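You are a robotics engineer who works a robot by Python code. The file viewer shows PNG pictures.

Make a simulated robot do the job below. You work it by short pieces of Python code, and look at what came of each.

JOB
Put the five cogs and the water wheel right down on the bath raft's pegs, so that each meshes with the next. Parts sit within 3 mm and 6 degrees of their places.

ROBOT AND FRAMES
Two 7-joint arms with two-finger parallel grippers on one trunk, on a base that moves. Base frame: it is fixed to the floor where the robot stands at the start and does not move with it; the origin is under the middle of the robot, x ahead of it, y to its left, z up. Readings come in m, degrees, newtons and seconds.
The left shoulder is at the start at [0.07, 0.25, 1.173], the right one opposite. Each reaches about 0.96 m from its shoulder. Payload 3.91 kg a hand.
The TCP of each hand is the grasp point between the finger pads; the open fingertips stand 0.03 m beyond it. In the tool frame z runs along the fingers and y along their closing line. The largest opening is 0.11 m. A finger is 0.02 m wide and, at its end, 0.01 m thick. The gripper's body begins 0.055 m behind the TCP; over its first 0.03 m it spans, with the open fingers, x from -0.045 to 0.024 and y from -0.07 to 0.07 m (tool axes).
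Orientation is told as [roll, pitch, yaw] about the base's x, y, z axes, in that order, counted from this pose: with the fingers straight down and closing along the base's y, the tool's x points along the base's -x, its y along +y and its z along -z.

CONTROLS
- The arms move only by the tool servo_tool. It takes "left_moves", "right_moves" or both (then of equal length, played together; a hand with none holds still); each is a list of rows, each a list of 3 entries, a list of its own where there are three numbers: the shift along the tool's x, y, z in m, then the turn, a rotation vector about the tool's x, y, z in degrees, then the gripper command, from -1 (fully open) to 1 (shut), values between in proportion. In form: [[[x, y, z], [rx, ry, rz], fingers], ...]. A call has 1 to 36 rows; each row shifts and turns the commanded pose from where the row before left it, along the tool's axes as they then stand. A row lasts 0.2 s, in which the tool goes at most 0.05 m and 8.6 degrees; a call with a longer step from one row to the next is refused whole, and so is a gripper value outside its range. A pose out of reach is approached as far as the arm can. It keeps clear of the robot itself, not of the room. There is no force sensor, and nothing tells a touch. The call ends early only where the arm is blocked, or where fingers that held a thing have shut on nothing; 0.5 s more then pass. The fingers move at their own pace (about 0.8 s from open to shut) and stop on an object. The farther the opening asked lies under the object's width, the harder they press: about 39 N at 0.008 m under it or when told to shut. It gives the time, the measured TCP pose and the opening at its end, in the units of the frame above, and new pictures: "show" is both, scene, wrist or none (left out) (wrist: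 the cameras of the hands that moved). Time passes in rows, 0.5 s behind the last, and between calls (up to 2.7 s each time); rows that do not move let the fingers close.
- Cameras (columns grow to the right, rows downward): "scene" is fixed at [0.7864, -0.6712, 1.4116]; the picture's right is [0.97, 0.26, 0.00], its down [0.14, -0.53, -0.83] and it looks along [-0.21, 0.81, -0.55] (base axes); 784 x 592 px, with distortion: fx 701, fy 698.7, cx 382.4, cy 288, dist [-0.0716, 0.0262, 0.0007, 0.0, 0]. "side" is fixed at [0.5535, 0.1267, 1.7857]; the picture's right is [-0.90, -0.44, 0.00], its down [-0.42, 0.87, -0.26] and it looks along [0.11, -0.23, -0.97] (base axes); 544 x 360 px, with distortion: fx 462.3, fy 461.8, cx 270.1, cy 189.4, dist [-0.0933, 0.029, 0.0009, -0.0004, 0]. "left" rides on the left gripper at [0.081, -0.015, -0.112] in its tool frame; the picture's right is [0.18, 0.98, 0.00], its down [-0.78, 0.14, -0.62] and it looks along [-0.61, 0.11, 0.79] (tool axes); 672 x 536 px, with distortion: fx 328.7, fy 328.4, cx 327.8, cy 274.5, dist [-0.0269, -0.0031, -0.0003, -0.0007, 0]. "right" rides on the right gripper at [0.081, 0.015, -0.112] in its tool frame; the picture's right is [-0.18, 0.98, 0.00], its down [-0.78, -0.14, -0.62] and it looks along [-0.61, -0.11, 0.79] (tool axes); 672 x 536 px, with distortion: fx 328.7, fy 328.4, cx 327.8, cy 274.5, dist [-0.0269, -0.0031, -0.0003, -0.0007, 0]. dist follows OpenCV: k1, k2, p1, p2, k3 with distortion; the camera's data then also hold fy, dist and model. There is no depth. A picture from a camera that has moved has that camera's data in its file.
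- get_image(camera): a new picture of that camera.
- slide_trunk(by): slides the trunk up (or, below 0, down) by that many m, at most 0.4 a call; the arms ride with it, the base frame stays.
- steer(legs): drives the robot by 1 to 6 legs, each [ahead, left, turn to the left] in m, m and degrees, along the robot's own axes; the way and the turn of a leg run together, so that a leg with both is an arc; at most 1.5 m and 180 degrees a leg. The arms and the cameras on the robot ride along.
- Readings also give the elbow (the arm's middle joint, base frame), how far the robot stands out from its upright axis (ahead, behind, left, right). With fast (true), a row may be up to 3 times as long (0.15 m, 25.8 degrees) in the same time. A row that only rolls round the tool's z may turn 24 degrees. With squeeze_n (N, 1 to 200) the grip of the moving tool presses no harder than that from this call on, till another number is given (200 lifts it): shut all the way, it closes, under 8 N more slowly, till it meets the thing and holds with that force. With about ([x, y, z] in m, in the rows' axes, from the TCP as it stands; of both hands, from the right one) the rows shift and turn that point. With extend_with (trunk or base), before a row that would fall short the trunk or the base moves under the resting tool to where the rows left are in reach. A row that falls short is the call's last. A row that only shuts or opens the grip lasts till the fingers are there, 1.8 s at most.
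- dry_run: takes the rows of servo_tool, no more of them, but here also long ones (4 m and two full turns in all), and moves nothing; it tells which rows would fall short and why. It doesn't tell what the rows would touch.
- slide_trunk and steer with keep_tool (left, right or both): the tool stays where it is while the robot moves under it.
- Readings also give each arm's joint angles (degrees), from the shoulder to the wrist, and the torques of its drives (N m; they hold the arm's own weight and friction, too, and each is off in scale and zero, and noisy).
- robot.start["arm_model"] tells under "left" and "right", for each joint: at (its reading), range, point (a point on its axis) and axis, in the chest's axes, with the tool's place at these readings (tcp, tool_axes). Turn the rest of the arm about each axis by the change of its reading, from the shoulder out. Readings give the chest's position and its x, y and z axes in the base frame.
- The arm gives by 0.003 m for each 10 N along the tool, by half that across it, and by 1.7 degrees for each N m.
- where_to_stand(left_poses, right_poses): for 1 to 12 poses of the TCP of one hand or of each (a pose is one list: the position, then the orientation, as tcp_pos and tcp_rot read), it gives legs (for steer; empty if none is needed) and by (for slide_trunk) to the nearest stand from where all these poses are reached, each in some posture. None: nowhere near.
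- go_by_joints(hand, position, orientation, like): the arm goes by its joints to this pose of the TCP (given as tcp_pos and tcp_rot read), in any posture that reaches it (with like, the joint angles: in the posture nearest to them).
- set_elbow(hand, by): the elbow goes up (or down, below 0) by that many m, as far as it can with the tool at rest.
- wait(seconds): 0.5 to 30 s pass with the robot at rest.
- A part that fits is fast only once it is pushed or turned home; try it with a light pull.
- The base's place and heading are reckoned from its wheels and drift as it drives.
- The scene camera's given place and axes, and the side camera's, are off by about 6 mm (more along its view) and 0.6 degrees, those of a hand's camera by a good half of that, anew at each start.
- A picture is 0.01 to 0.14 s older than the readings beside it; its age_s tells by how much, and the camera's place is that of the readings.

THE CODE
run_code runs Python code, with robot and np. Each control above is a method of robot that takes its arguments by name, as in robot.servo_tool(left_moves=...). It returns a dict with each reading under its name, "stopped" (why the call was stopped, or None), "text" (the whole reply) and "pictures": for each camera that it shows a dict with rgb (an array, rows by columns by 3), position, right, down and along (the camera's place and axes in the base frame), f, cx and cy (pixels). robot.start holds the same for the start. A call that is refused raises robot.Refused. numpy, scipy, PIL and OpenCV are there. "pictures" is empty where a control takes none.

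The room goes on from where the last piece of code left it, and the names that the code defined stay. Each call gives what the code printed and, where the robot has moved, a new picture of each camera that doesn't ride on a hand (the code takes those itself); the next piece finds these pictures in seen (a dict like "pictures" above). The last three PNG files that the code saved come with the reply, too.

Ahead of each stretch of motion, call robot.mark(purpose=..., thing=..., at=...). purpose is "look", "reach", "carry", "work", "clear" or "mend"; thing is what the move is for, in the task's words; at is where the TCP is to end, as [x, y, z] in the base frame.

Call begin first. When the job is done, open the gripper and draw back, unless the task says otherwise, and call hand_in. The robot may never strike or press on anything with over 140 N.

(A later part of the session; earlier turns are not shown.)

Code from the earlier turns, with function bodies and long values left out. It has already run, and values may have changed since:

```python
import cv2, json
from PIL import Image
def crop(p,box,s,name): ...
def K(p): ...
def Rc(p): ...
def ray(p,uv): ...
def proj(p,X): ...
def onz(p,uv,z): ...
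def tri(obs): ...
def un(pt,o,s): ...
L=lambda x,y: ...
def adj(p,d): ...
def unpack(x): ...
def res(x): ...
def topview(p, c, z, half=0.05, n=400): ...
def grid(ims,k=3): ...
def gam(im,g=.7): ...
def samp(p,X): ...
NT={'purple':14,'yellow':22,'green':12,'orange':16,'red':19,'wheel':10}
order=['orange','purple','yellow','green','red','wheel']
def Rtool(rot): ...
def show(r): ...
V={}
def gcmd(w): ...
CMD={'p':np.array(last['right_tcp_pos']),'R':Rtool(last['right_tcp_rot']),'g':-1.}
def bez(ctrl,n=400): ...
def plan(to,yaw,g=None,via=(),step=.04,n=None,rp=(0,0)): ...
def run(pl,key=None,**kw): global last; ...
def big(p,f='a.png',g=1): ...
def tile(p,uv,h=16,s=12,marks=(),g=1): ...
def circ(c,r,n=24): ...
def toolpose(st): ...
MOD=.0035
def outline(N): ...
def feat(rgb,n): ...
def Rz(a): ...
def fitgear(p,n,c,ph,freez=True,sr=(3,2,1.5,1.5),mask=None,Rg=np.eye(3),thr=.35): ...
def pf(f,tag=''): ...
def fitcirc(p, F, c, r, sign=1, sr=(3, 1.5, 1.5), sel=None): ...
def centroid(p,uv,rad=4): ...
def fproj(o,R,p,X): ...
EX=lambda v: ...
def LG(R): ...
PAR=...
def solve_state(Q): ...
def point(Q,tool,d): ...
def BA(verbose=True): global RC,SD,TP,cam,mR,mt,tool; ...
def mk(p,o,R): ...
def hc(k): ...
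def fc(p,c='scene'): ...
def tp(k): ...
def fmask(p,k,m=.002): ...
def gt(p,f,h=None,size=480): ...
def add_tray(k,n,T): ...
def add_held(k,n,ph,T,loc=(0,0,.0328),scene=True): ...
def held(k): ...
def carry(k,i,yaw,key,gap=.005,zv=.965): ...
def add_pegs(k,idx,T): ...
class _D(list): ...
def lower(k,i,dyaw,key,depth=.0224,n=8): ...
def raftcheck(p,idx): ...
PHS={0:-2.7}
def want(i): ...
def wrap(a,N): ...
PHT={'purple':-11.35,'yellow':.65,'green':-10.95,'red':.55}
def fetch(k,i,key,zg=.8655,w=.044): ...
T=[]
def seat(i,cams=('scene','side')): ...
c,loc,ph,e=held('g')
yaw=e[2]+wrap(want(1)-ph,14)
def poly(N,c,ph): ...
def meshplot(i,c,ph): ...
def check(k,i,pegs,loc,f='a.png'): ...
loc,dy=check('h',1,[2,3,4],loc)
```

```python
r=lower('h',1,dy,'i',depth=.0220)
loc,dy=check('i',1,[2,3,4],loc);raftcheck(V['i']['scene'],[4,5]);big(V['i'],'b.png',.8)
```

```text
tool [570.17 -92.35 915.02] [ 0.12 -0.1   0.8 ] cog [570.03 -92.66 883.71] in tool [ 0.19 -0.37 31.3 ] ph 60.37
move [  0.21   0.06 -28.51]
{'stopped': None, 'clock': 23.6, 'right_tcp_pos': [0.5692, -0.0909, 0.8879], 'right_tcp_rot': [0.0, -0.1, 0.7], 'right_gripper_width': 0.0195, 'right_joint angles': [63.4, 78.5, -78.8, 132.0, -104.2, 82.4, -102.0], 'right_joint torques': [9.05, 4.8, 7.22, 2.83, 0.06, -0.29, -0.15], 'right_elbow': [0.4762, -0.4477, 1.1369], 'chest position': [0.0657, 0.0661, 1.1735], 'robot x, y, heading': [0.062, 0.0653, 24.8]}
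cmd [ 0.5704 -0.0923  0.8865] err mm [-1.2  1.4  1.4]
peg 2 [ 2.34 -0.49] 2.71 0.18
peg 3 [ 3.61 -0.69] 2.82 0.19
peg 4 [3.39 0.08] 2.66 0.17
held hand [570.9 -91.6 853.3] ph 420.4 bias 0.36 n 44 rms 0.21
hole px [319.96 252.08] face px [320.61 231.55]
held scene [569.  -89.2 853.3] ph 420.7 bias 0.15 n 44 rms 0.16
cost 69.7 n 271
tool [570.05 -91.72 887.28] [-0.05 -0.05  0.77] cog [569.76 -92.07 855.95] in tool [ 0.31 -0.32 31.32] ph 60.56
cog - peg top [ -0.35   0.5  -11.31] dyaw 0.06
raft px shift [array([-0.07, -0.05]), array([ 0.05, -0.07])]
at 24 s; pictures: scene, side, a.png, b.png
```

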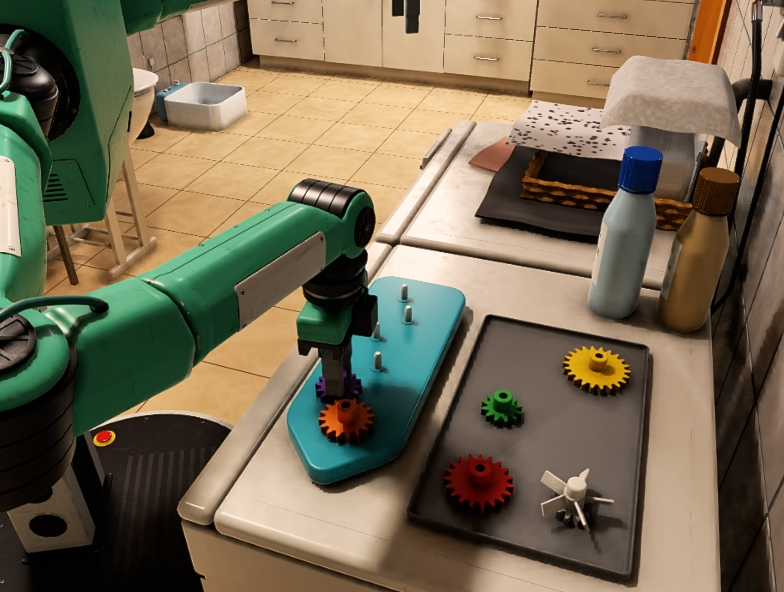

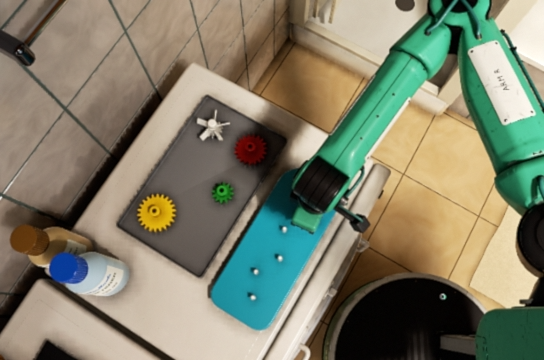

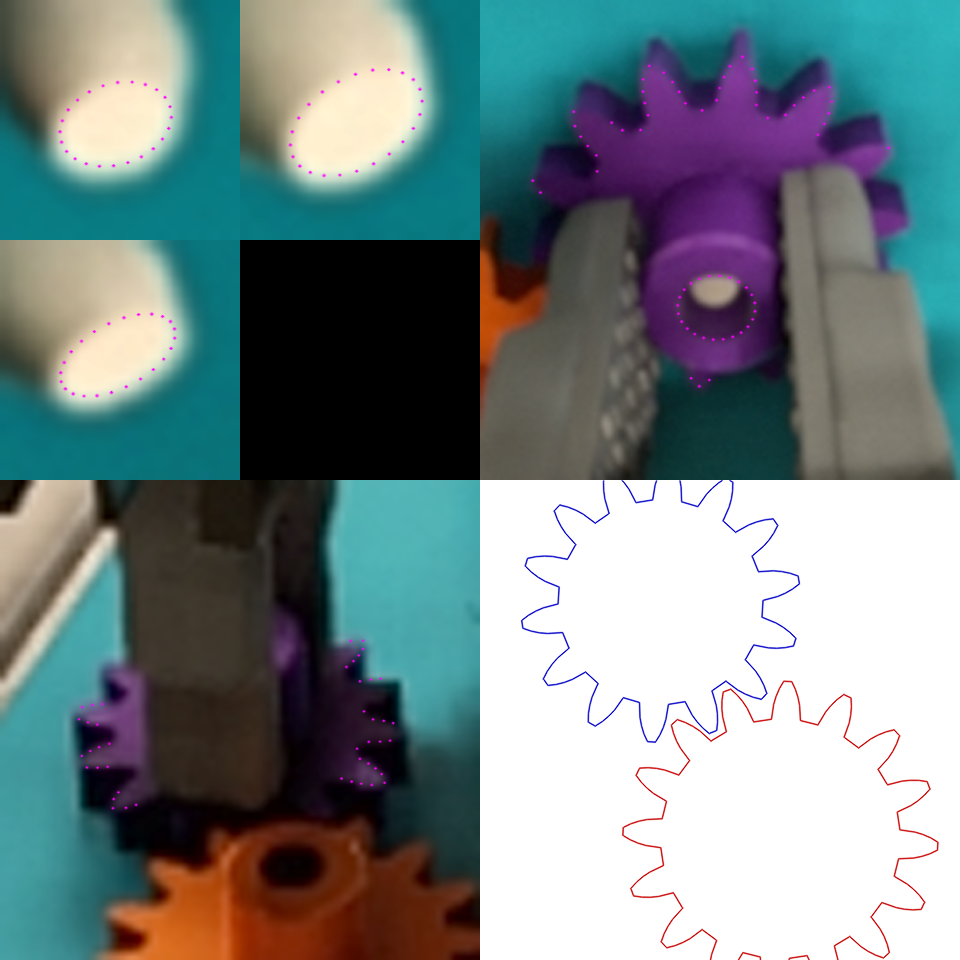

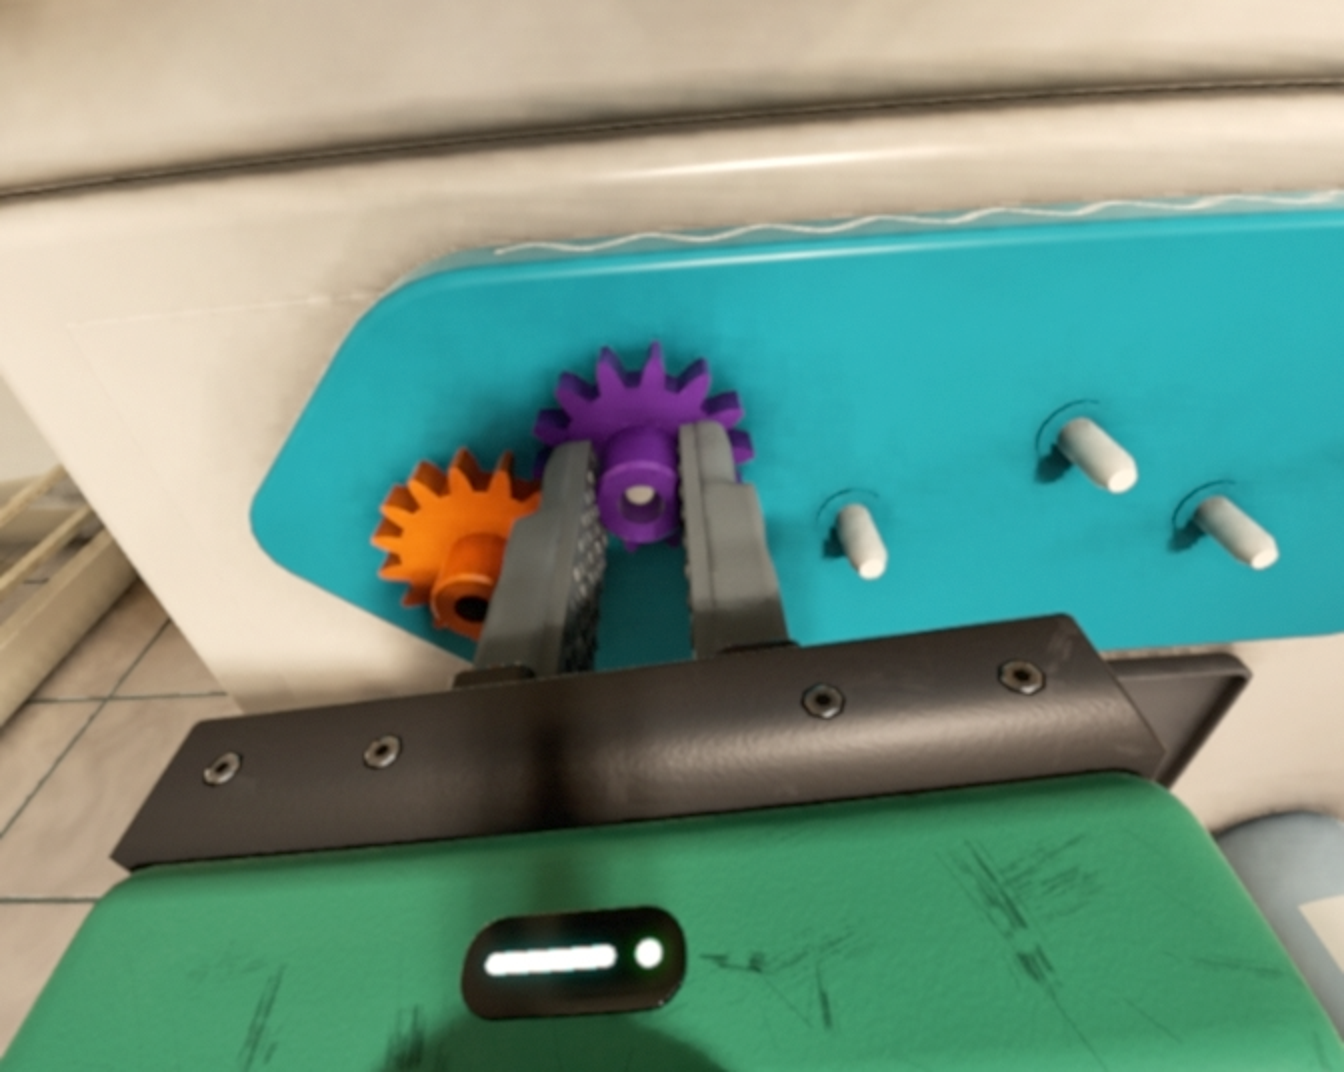

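```python
PHS[1]=wrap(60.56,14)
r=fetch('i',2,'j',w=.038);big(V['j'],g=.8)
T=[];add_held('j','yellow',PHT['yellow'],T);BA(False);held('j');Image.fromarray(grid(T)).save('b.png')
seat(0);print(PHS[1],seat(1,('side',)))
```

```text
pick yaw 0.28183630233433554
{'stopped': None, 'clock': 28.3, 'right_tcp_pos': [0.8635, 0.0458, 0.8662], 'right_tcp_rot': [0.0, 0.1, 0.0], 'right_gripper_width': 0.0204, 'right_joint angles': [74.2, 40.7, -79.1, 67.2, -101.2, 85.7, -129.7], 'right_joint torques': [23.39, 1.82, 8.35, 2.12, -0.12, 0.17, -0.16], 'right_elbow': [0.6086, -0.2272, 1.0884], 'chest position': [0.0679, 0.0673, 1.1701], 'robot x, y, heading': [0.062, 0.0653, 24.8]}
cmd [0.8654 0.043  0.8655] err mm [-1.9  2.8  0.7]
held hand [866.1  45.2 831.5] ph 0.3 bias 0.49 n 142 rms 0.18
hole px [320.8  253.72] face px [321.16 233.08]
held scene [865.7  45.7 831.5] ph 0.6 bias 0.15 n 164 rms 0.15
cost 72.7 n 281
tool [863.92  45.45 865.35] [0.02 0.15 0.08] cog [865.63  45.03 832.16] in tool [-1.79 -0.43 33.18] ph 0.34
seat orange scene [ 593.9 -138.9  855.3] ph -2.7 bias 0.18 n 141 rms 0.10
seat orange side [ 594.1 -139.5  855.3] ph -2.7 bias 0.26 n 146 rms 0.19
 rel peg top [  0.     0.52 -11.56] [array([ 0., -0.]), array([0., 0.])]
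seat purple side [569.9 -92.  855.3] ph 9.0 bias 0.22 n 109 rms 0.22
9.131428571428575 8.957117220708719
at 28 s; pictures: scene, side, a.png, b.png
```

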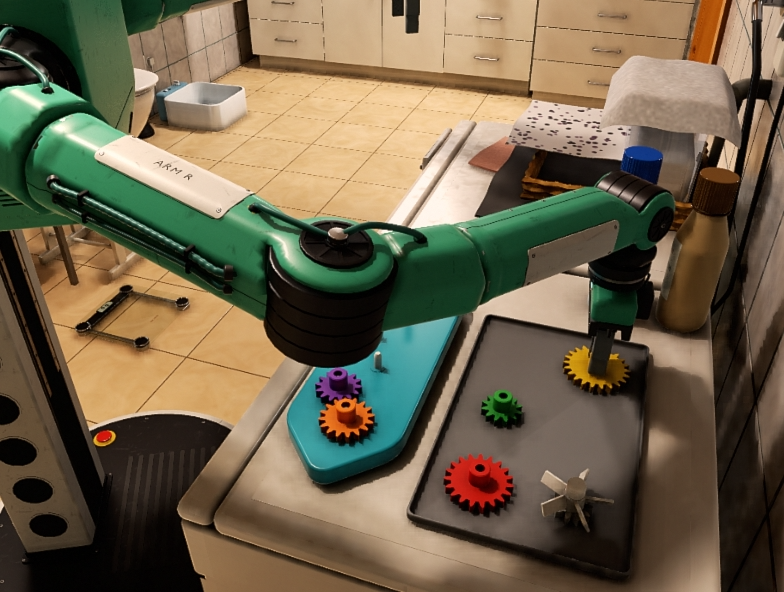

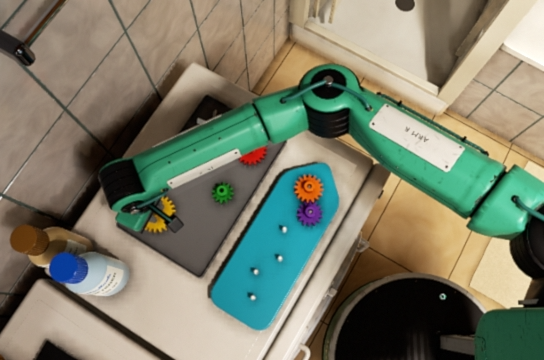

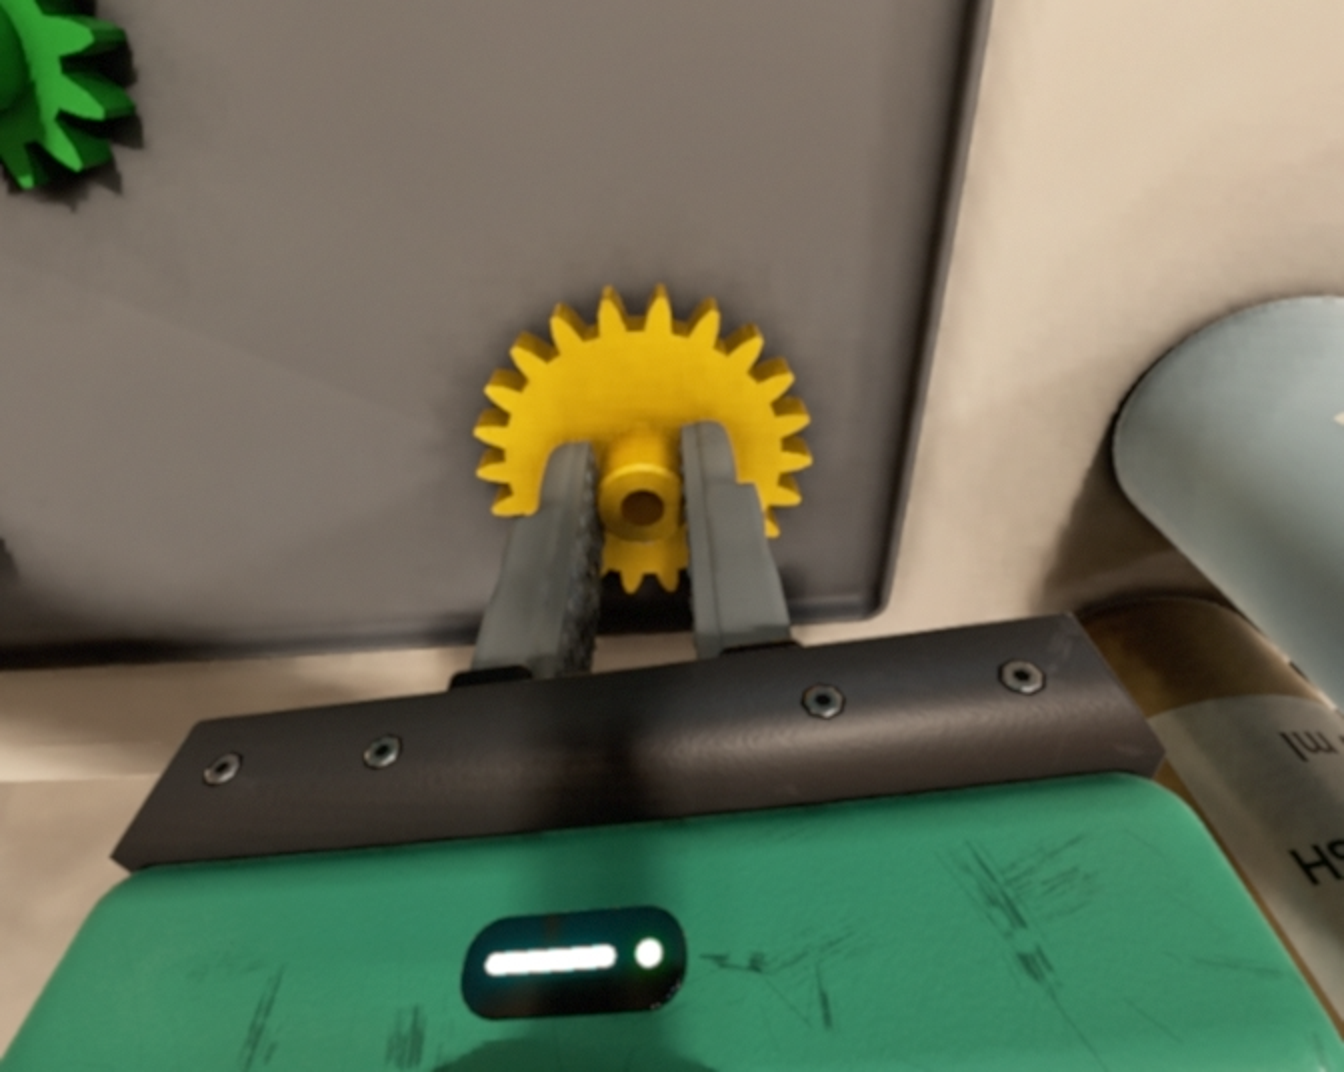

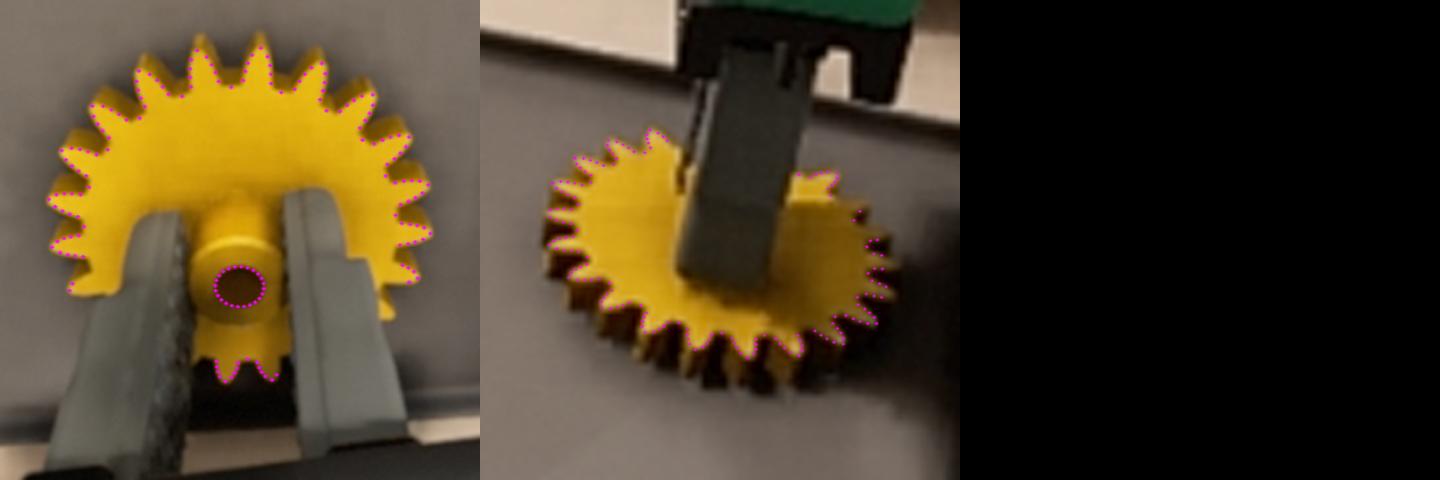

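```python
PHS[1]=seat(1)
c,loc,ph,e=held('j');yaw=e[2]+wrap(want(2)-ph,22);print(yaw)
r=carry('j',2,yaw,'k',gap=.006);big(V['k'],'b.png',g=.8)
loc,dy=check('k',2,[3,4,5],loc)
```

```text
seat purple scene [569.8 -91.3 855.3] ph 9.0 bias 0.12 n 107 rms 0.18
seat purple side [569.8 -92.  855.3] ph 9.0 bias 0.20 n 111 rms 0.13
 rel peg top [ -0.2    0.68 -11.45] [array([-0.1, -0. ]), array([-0., -0.])]
tool [863.92  45.45 865.35] [0.02 0.15 0.08] cog [865.63  45.03 832.16] in tool [-1.79 -0.43 33.18] ph 0.34
0.19516179756402102
tool [863.92  45.45 865.35] [0.02 0.15 0.08] cog [865.63  45.03 832.16] in tool [-1.79 -0.43 33.18] ph 0.34
{'stopped': None, 'clock': 31.2, 'right_tcp_pos': [0.6022, -0.0414, 0.9166], 'right_tcp_rot': [-0.1, -0.1, 0.8], 'right_gripper_width': 0.0204, 'right_joint angles': [70.5, 69.5, -78.9, 126.3, -100.0, 88.1, -99.7], 'right_joint torques': [12.27, 4.29, 8.35, 2.73, -0.11, 0.18, -0.19], 'right_elbow': [0.5219, -0.4031, 1.1236], 'chest position': [0.0651, 0.0663, 1.1717], 'robot x, y, heading': [0.062, 0.0653, 24.8]}
cmd [ 0.6012 -0.0378  0.9165] err mm [ 1.  -3.6  0.1]
peg 3 [-0.25  0.26] 2.73 0.03
peg 4 [-0.22  0.49] 2.7 0.18
peg 5 [0.47 0.54] 2.71 0.17
held hand [604.5 -41.9 882.5] ph 262.9 bias 0.20 n 130 rms 0.26
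hole px [320.8  253.56] face px [321.22 233.02]
held scene [603.6 -40.5 882.5] ph 263.0 bias 0.15 n 153 rms 0.15
cost 77.5 n 297
tool [602.46 -41.1  915.7 ] [-0.05 -0.11  0.83] cog [603.77 -41.41 883.23] in tool [-1.24 -0.3  32.47] ph -97.10
cog - peg top [ 0.77 -3.08 15.87] dyaw -0.62
at 31 s; pictures: scene, side, b.png, a.png
```

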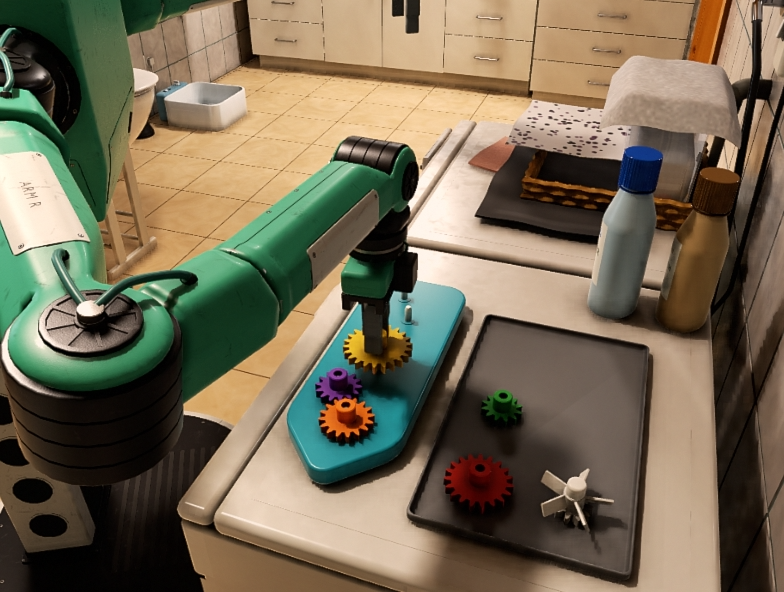

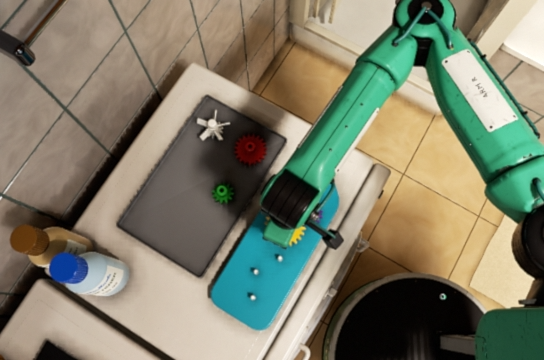

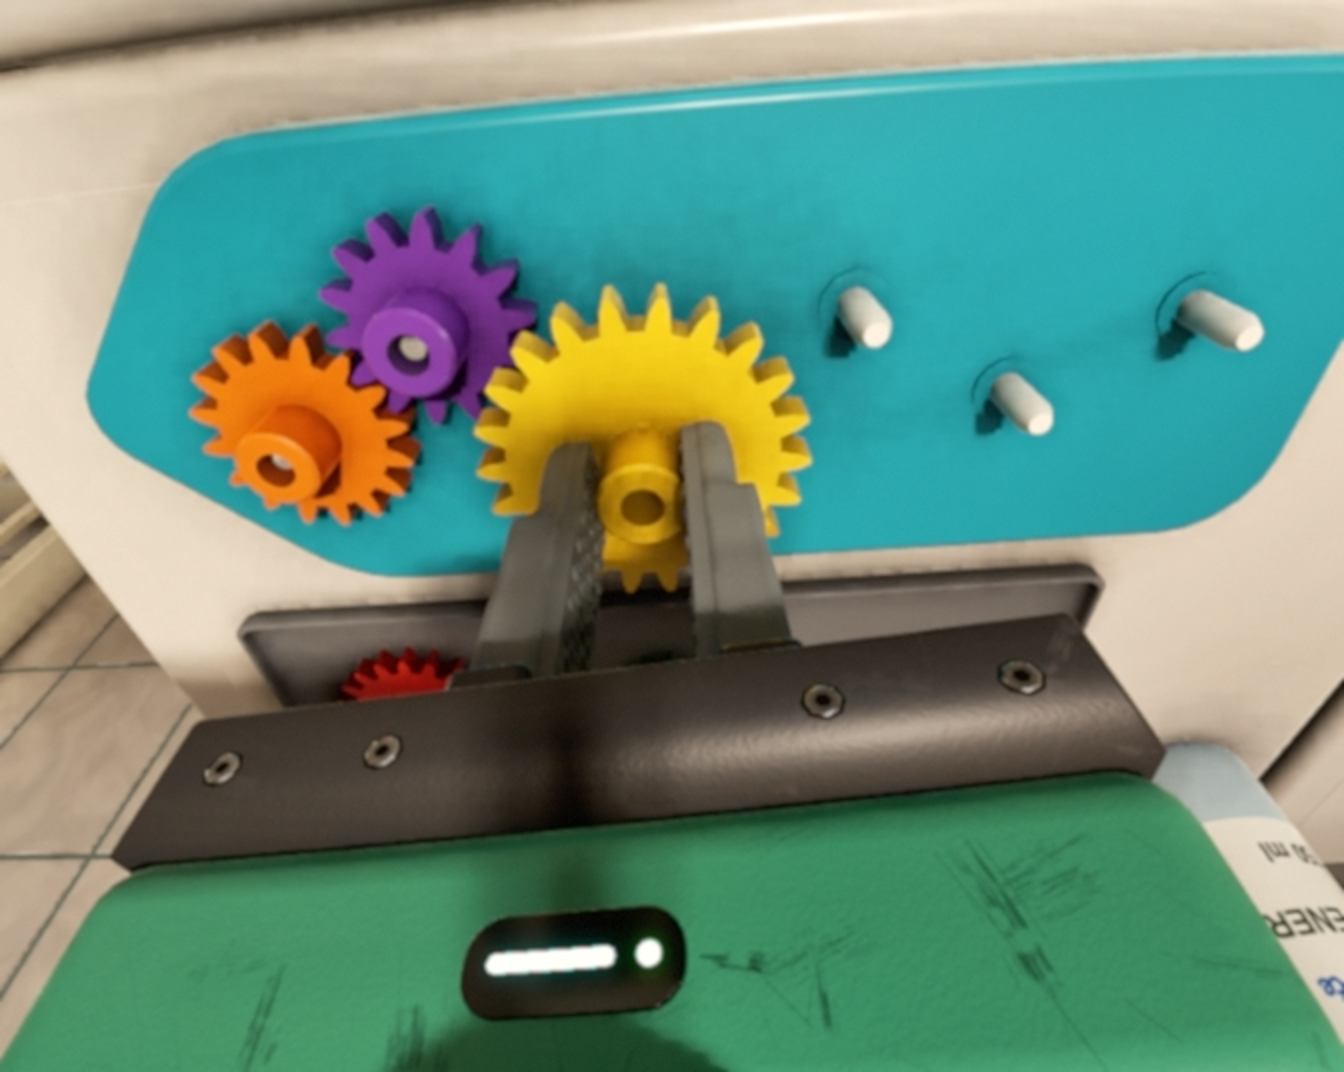

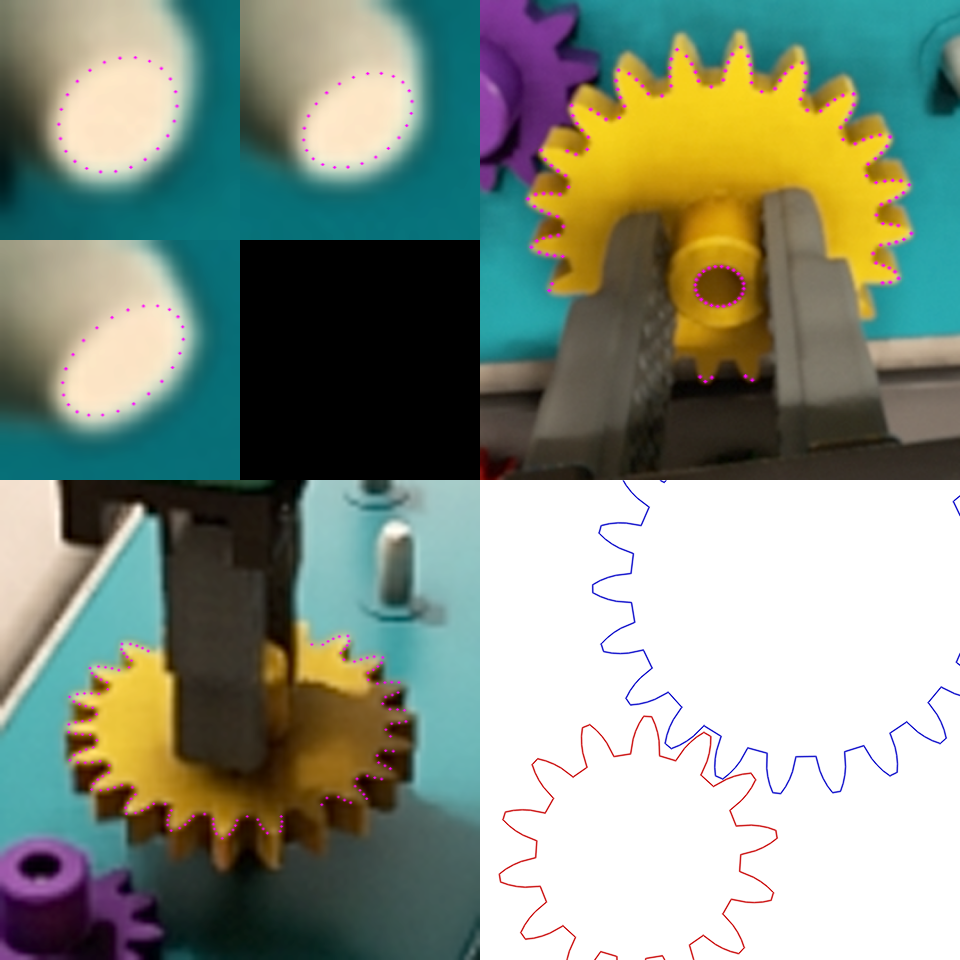

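```python
r=lower('k',2,dy,'l',depth=.0218)
loc,dy=check('l',2,[3,4],loc);raftcheck(V['l']['scene'],[4]);big(V['l'],'b.png',.8)
```

```text
tool [602.46 -41.1  915.7 ] [-0.05 -0.11  0.83] cog [603.77 -41.41 883.23] in tool [-1.24 -0.3  32.47] ph -97.10
move [ -0.7    3.07 -27.67]
{'stopped': None, 'clock': 33.1, 'right_tcp_pos': [0.6023, -0.0378, 0.888], 'right_tcp_rot': [0.0, 0.2, -0.2], 'right_gripper_width': 0.0204, 'right_joint angles': [67.8, 68.6, -80.2, 125.3, -103.0, 85.6, -98.5], 'right_joint torques': [12.73, 4.41, 8.07, 2.87, -0.22, 0.17, -0.19], 'right_elbow': [0.5191, -0.4007, 1.111], 'chest position': [0.065, 0.0663, 1.1717], 'robot x, y, heading': [0.062, 0.0653, 24.8]}
cmd [ 0.6018 -0.038   0.888 ] err mm [ 0.5  0.2 -0. ]
peg 3 [ 0.99 -0.31] 2.75 0.17
peg 4 [ 0.36 -0.54] 2.67 0.17
held hand [604.7 -38.4 853.6] ph 261.9 bias 0.35 n 142 rms 0.21
hole px [320.72 253.38] face px [321.22 233.08]
held scene [602.3 -35.4 853.6] ph 261.8 bias 0.20 n 168 rms 0.12
cost 82.4 n 311
tool [602.02 -38.22 888.75] [-0.07  0.2  -0.26] cog [603.19 -38.57 856.25] in tool [-1.29 -0.31 32.5 ] ph -98.16
cog - peg top [  0.15  -0.33 -11.06] dyaw 0.43
raft px shift [array([ 5.28, -0.56])]
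at 33 s; pictures: scene, side, a.png, b.png
```

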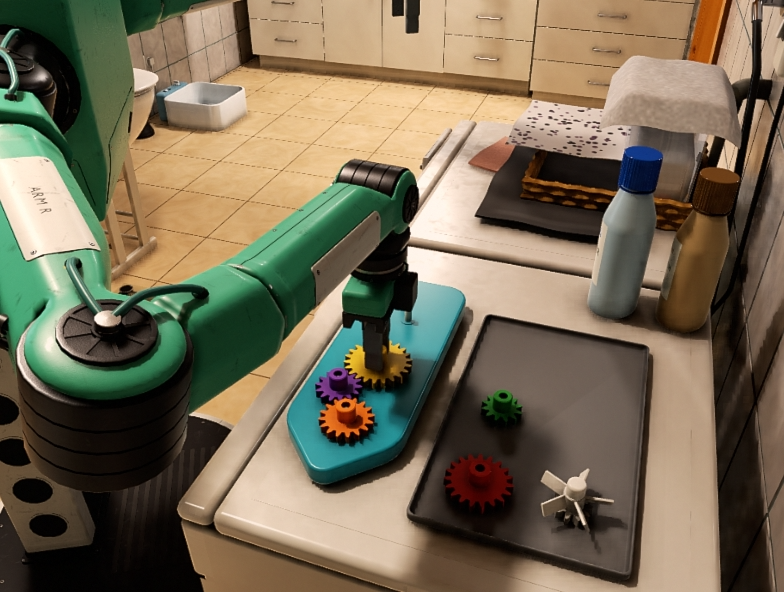

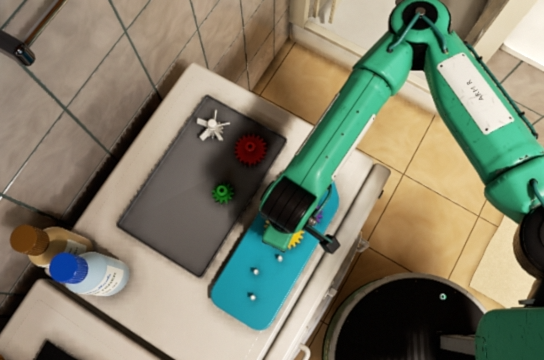

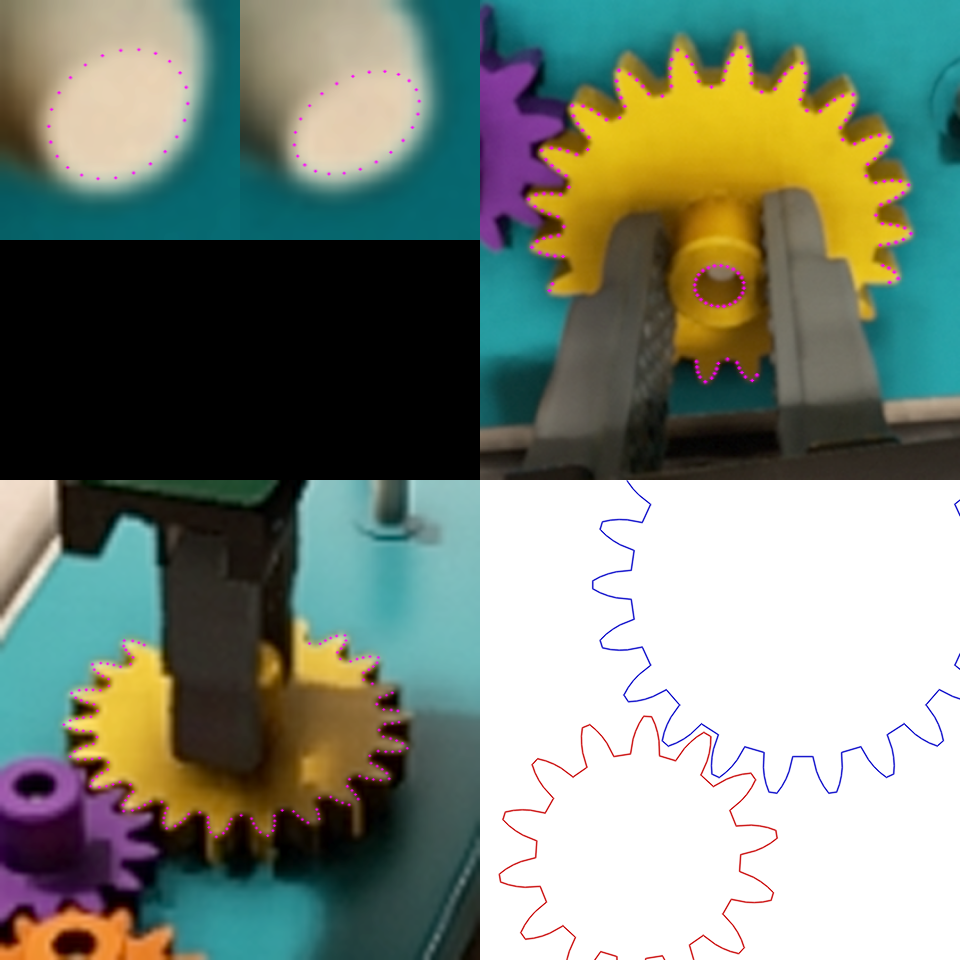

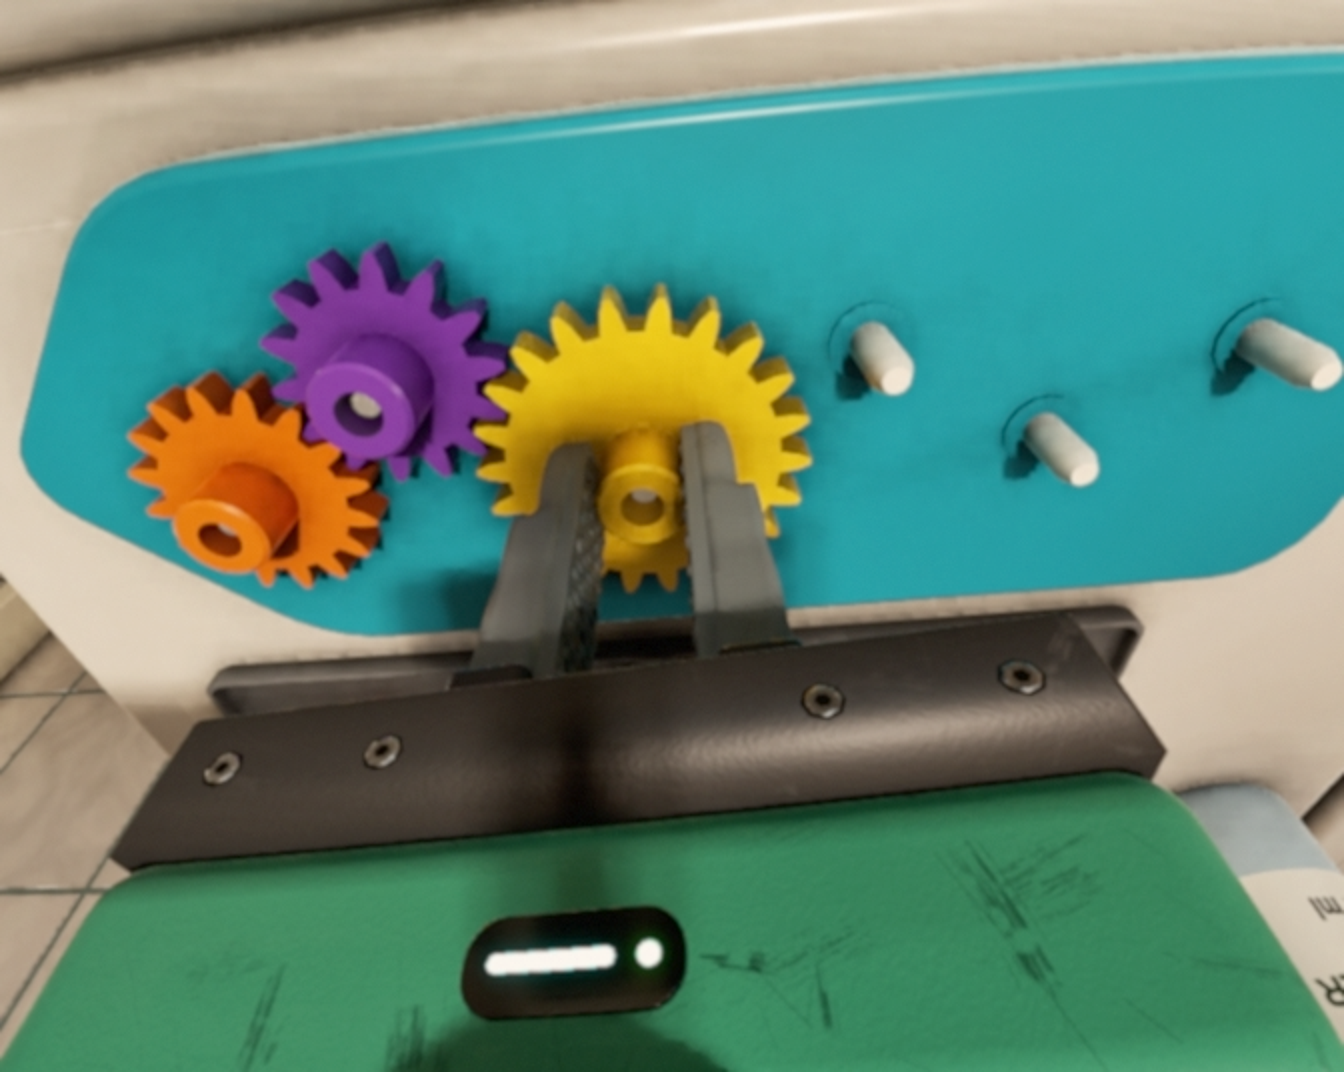

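```python
PHS[2]=wrap(-98.16,22)
r=fetch('l',3,'m',w=.038);big(V['m'],g=.8)
T=[];add_tray('m','red',T);add_held('m','green',PHT['green'],T);BA(False);held('m');Image.fromarray(grid(T)).save('b.png')
seat(0);print(PHS[2],seat(2,('side',)))
```

```text
pick yaw 1.4102993616516528
{'stopped': None, 'clock': 37.7, 'right_tcp_pos': [0.7581, -0.0573, 0.8662], 'right_tcp_rot': [0.2, -0.2, 1.4], 'right_gripper_width': 0.021, 'right_joint angles': [69.2, 62.1, -79.1, 97.1, -100.8, 83.4, -122.0], 'right_joint torques': [15.67, 4.5, 9.06, 2.16, -0.06, 0.28, -0.26], 'right_elbow': [0.5479, -0.3638, 1.0996], 'chest position': [0.0655, 0.0664, 1.1716], 'robot x, y, heading': [0.062, 0.0653, 24.8]}
cmd [ 0.7579 -0.0575  0.8655] err mm [0.2 0.2 0.7]
tray red [ 748.7 -174.   830.3] ph 0.3 bias 0.39 n 173 rms 0.21
held hand [760.1 -57.9 829.4] ph -11.4 bias 0.41 n 36 rms 0.15
hole px [320.01 250.22] face px [320.6  229.64]
held scene [757.9 -53.8 829.4] ph -10.8 bias 0.29 n 41 rms 0.18
cost 84.0 n 326
tool [757.95 -57.03 866.35] [ 0.11 -0.22  1.48] cog [758.13 -57.42 832.74] in tool [-0.03 -0.46 33.61] ph -11.27
seat orange scene [ 593.9 -139.   855.3] ph -2.7 bias 0.18 n 141 rms 0.10
seat orange side [ 594.2 -139.4  855.3] ph -2.7 bias 0.25 n 146 rms 0.20
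 rel peg top [  0.03   0.52 -11.57] [array([ 0.1, -0. ]), array([0., 0.])]
seat yellow side [603.4 -38.3 855.3] ph -0.0 bias 0.26 n 218 rms 0.18
0.02181818181818862 -0.016901732742942994
at 38 s; pictures: scene, side, a.png, b.png
```

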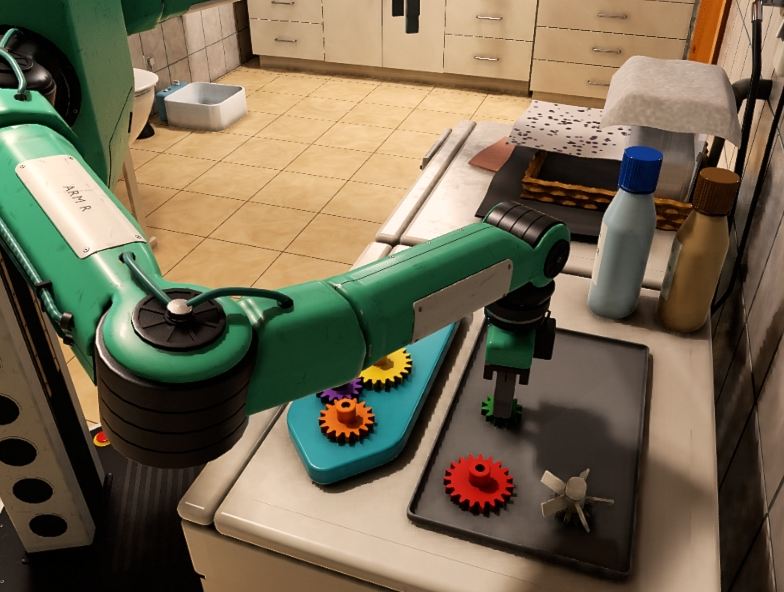

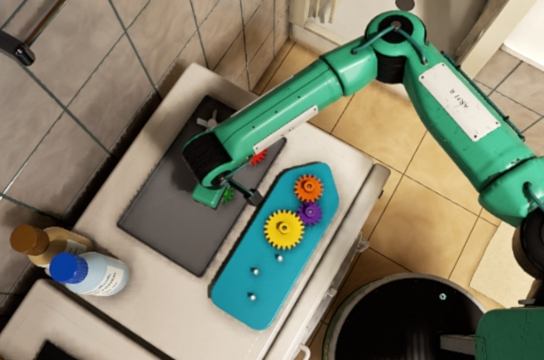

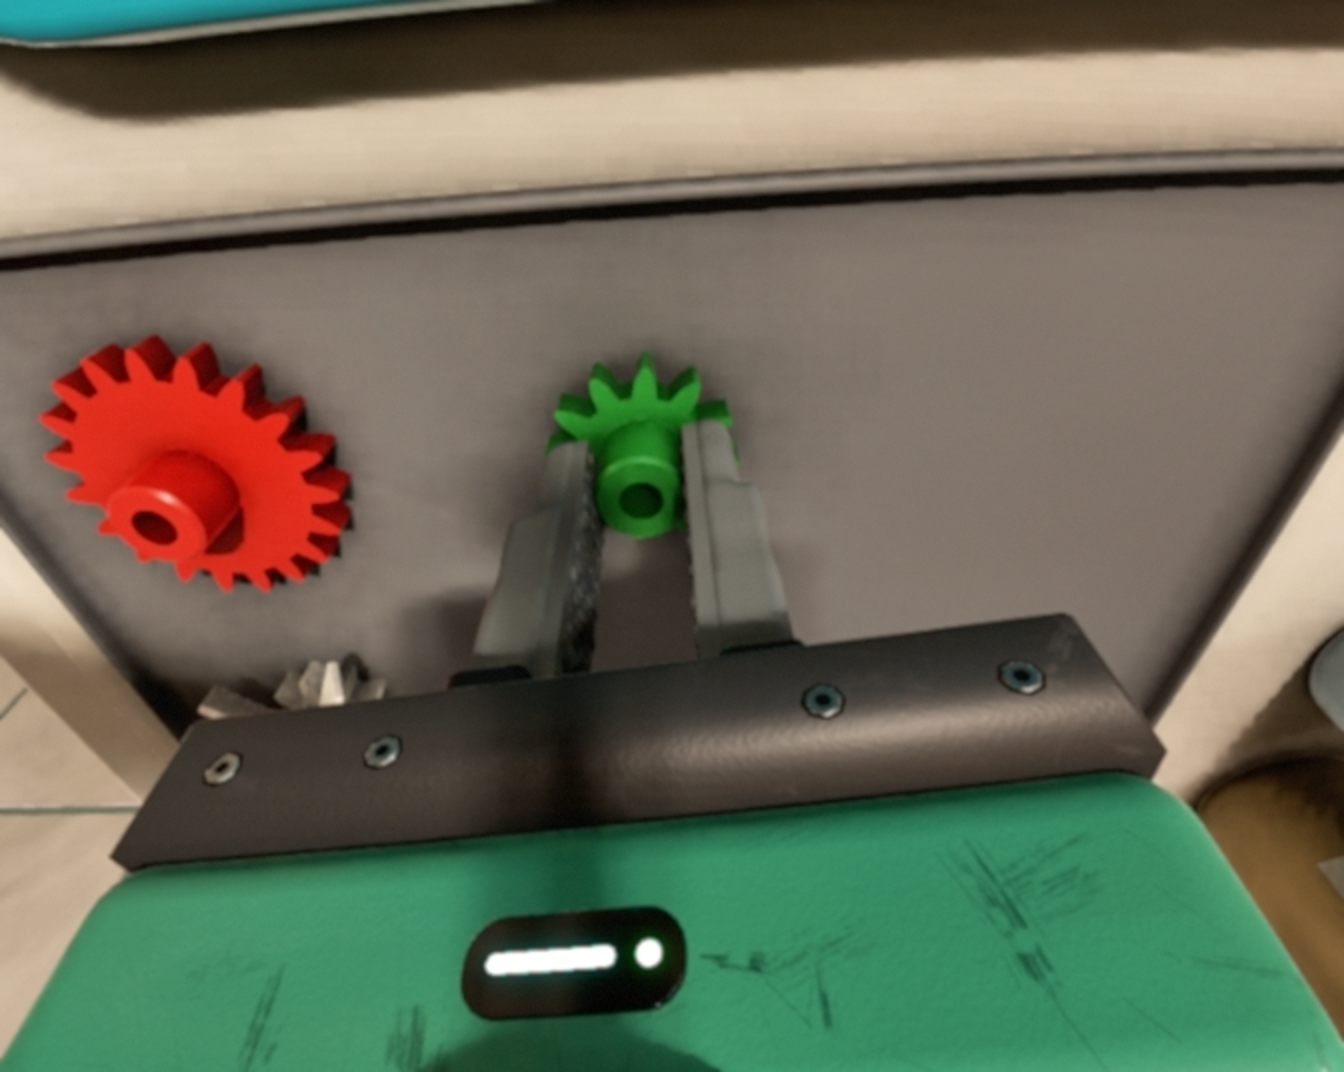

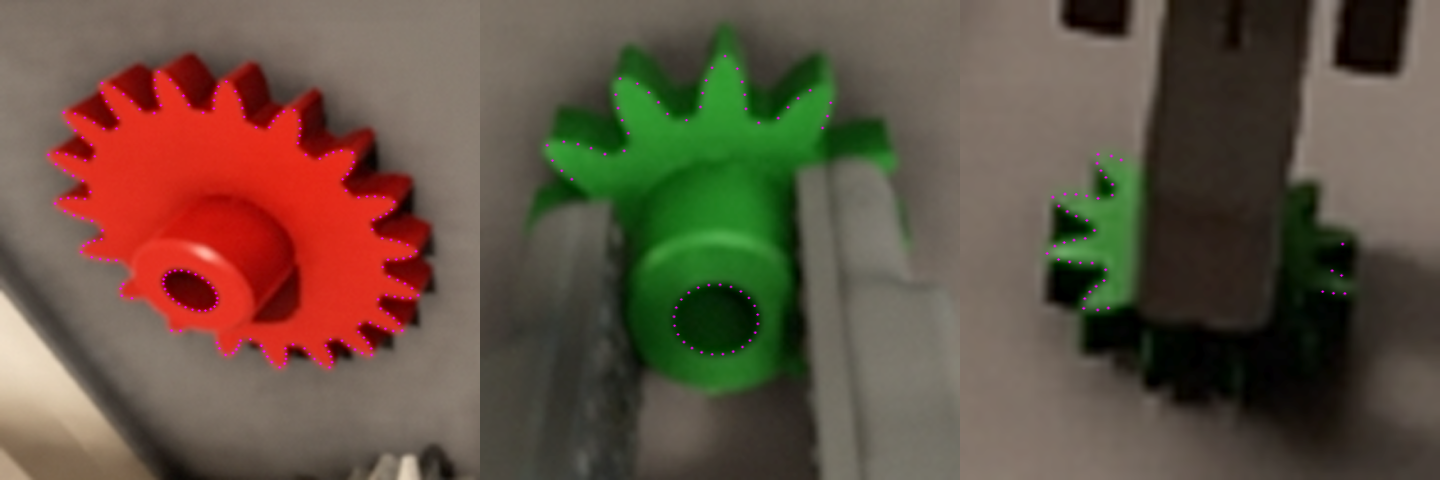

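```python
def feat(rgb,n):
    f=rgb.astype(float);R,G,B=f[...,0],f[...,1],f[...,2]
    return {'orange':R-.8*B,'red':np.maximum(R-.8*G,0),'yellow':.5*(R+G)-.8*B,'green':np.maximum(G-.7*R-.7*B,0),'purple':.5*(R+B)-.8*G,'wheel':R}[n]
c,loc,ph,e=held('m');yaw=e[2]+wrap(want(3)-ph,12);print(yaw)
r=carry('m',3,yaw,'n',gap=.006);big(V['n'],'b.png',g=.8)
loc,dy=check('n',3,[4,5],loc)
```

```text
tool [757.95 -57.03 866.35] [ 0.11 -0.22  1.48] cog [758.13 -57.42 832.74] in tool [-0.03 -0.46 33.61] ph -11.27
0.4023711260690319
tool [757.95 -57.03 866.35] [ 0.11 -0.22  1.48] cog [758.13 -57.42 832.74] in tool [-0.03 -0.46 33.61] ph -11.27
{'stopped': None, 'clock': 40.6, 'right_tcp_pos': [0.5851, 0.0195, 0.9172], 'right_tcp_rot': [-0.1, -0.1, 0.5], 'right_gripper_width': 0.021, 'right_joint angles': [70.9, 59.9, -78.8, 125.9, -101.1, 91.2, -90.8], 'right_joint torques': [14.14, 3.29, 7.81, 2.57, -0.1, 0.06, -0.16], 'right_elbow': [0.557, -0.351, 1.1069], 'chest position': [0.0665, 0.0669, 1.1724], 'robot x, y, heading': [0.062, 0.0653, 24.8]}
cmd [0.5856 0.0196 0.9169] err mm [-0.5 -0.1  0.3]
peg 4 [0.65 0.84] 2.63 0.17
peg 5 [0.86 0.81] 2.66 0.02
held hand [584.   20.  885.6] ph 469.4 bias -0.54 n 30 rms 0.44
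hole px [320.06 249.9 ] face px [322.09 229.43]
held scene [585.   20.9 885.6] ph 470.8 bias -0.12 n 17 rms 0.35
cost 103.5 n 340
  out ('n', ('free', 'hn', 1)) [0.85 0.23]
  out ('scene', ('free', 'hn', 0)) [-1.2   0.27]
tool [585.28  19.58 916.61] [-0.21 -0.02  0.51] cog [583.69  19.84 885.68] in tool [ 1.59  0.39 30.92] ph 109.46
cog - peg top [-2.    0.63 18.44] dyaw -1.84
at 41 s; pictures: scene, side, b.png, a.png
```

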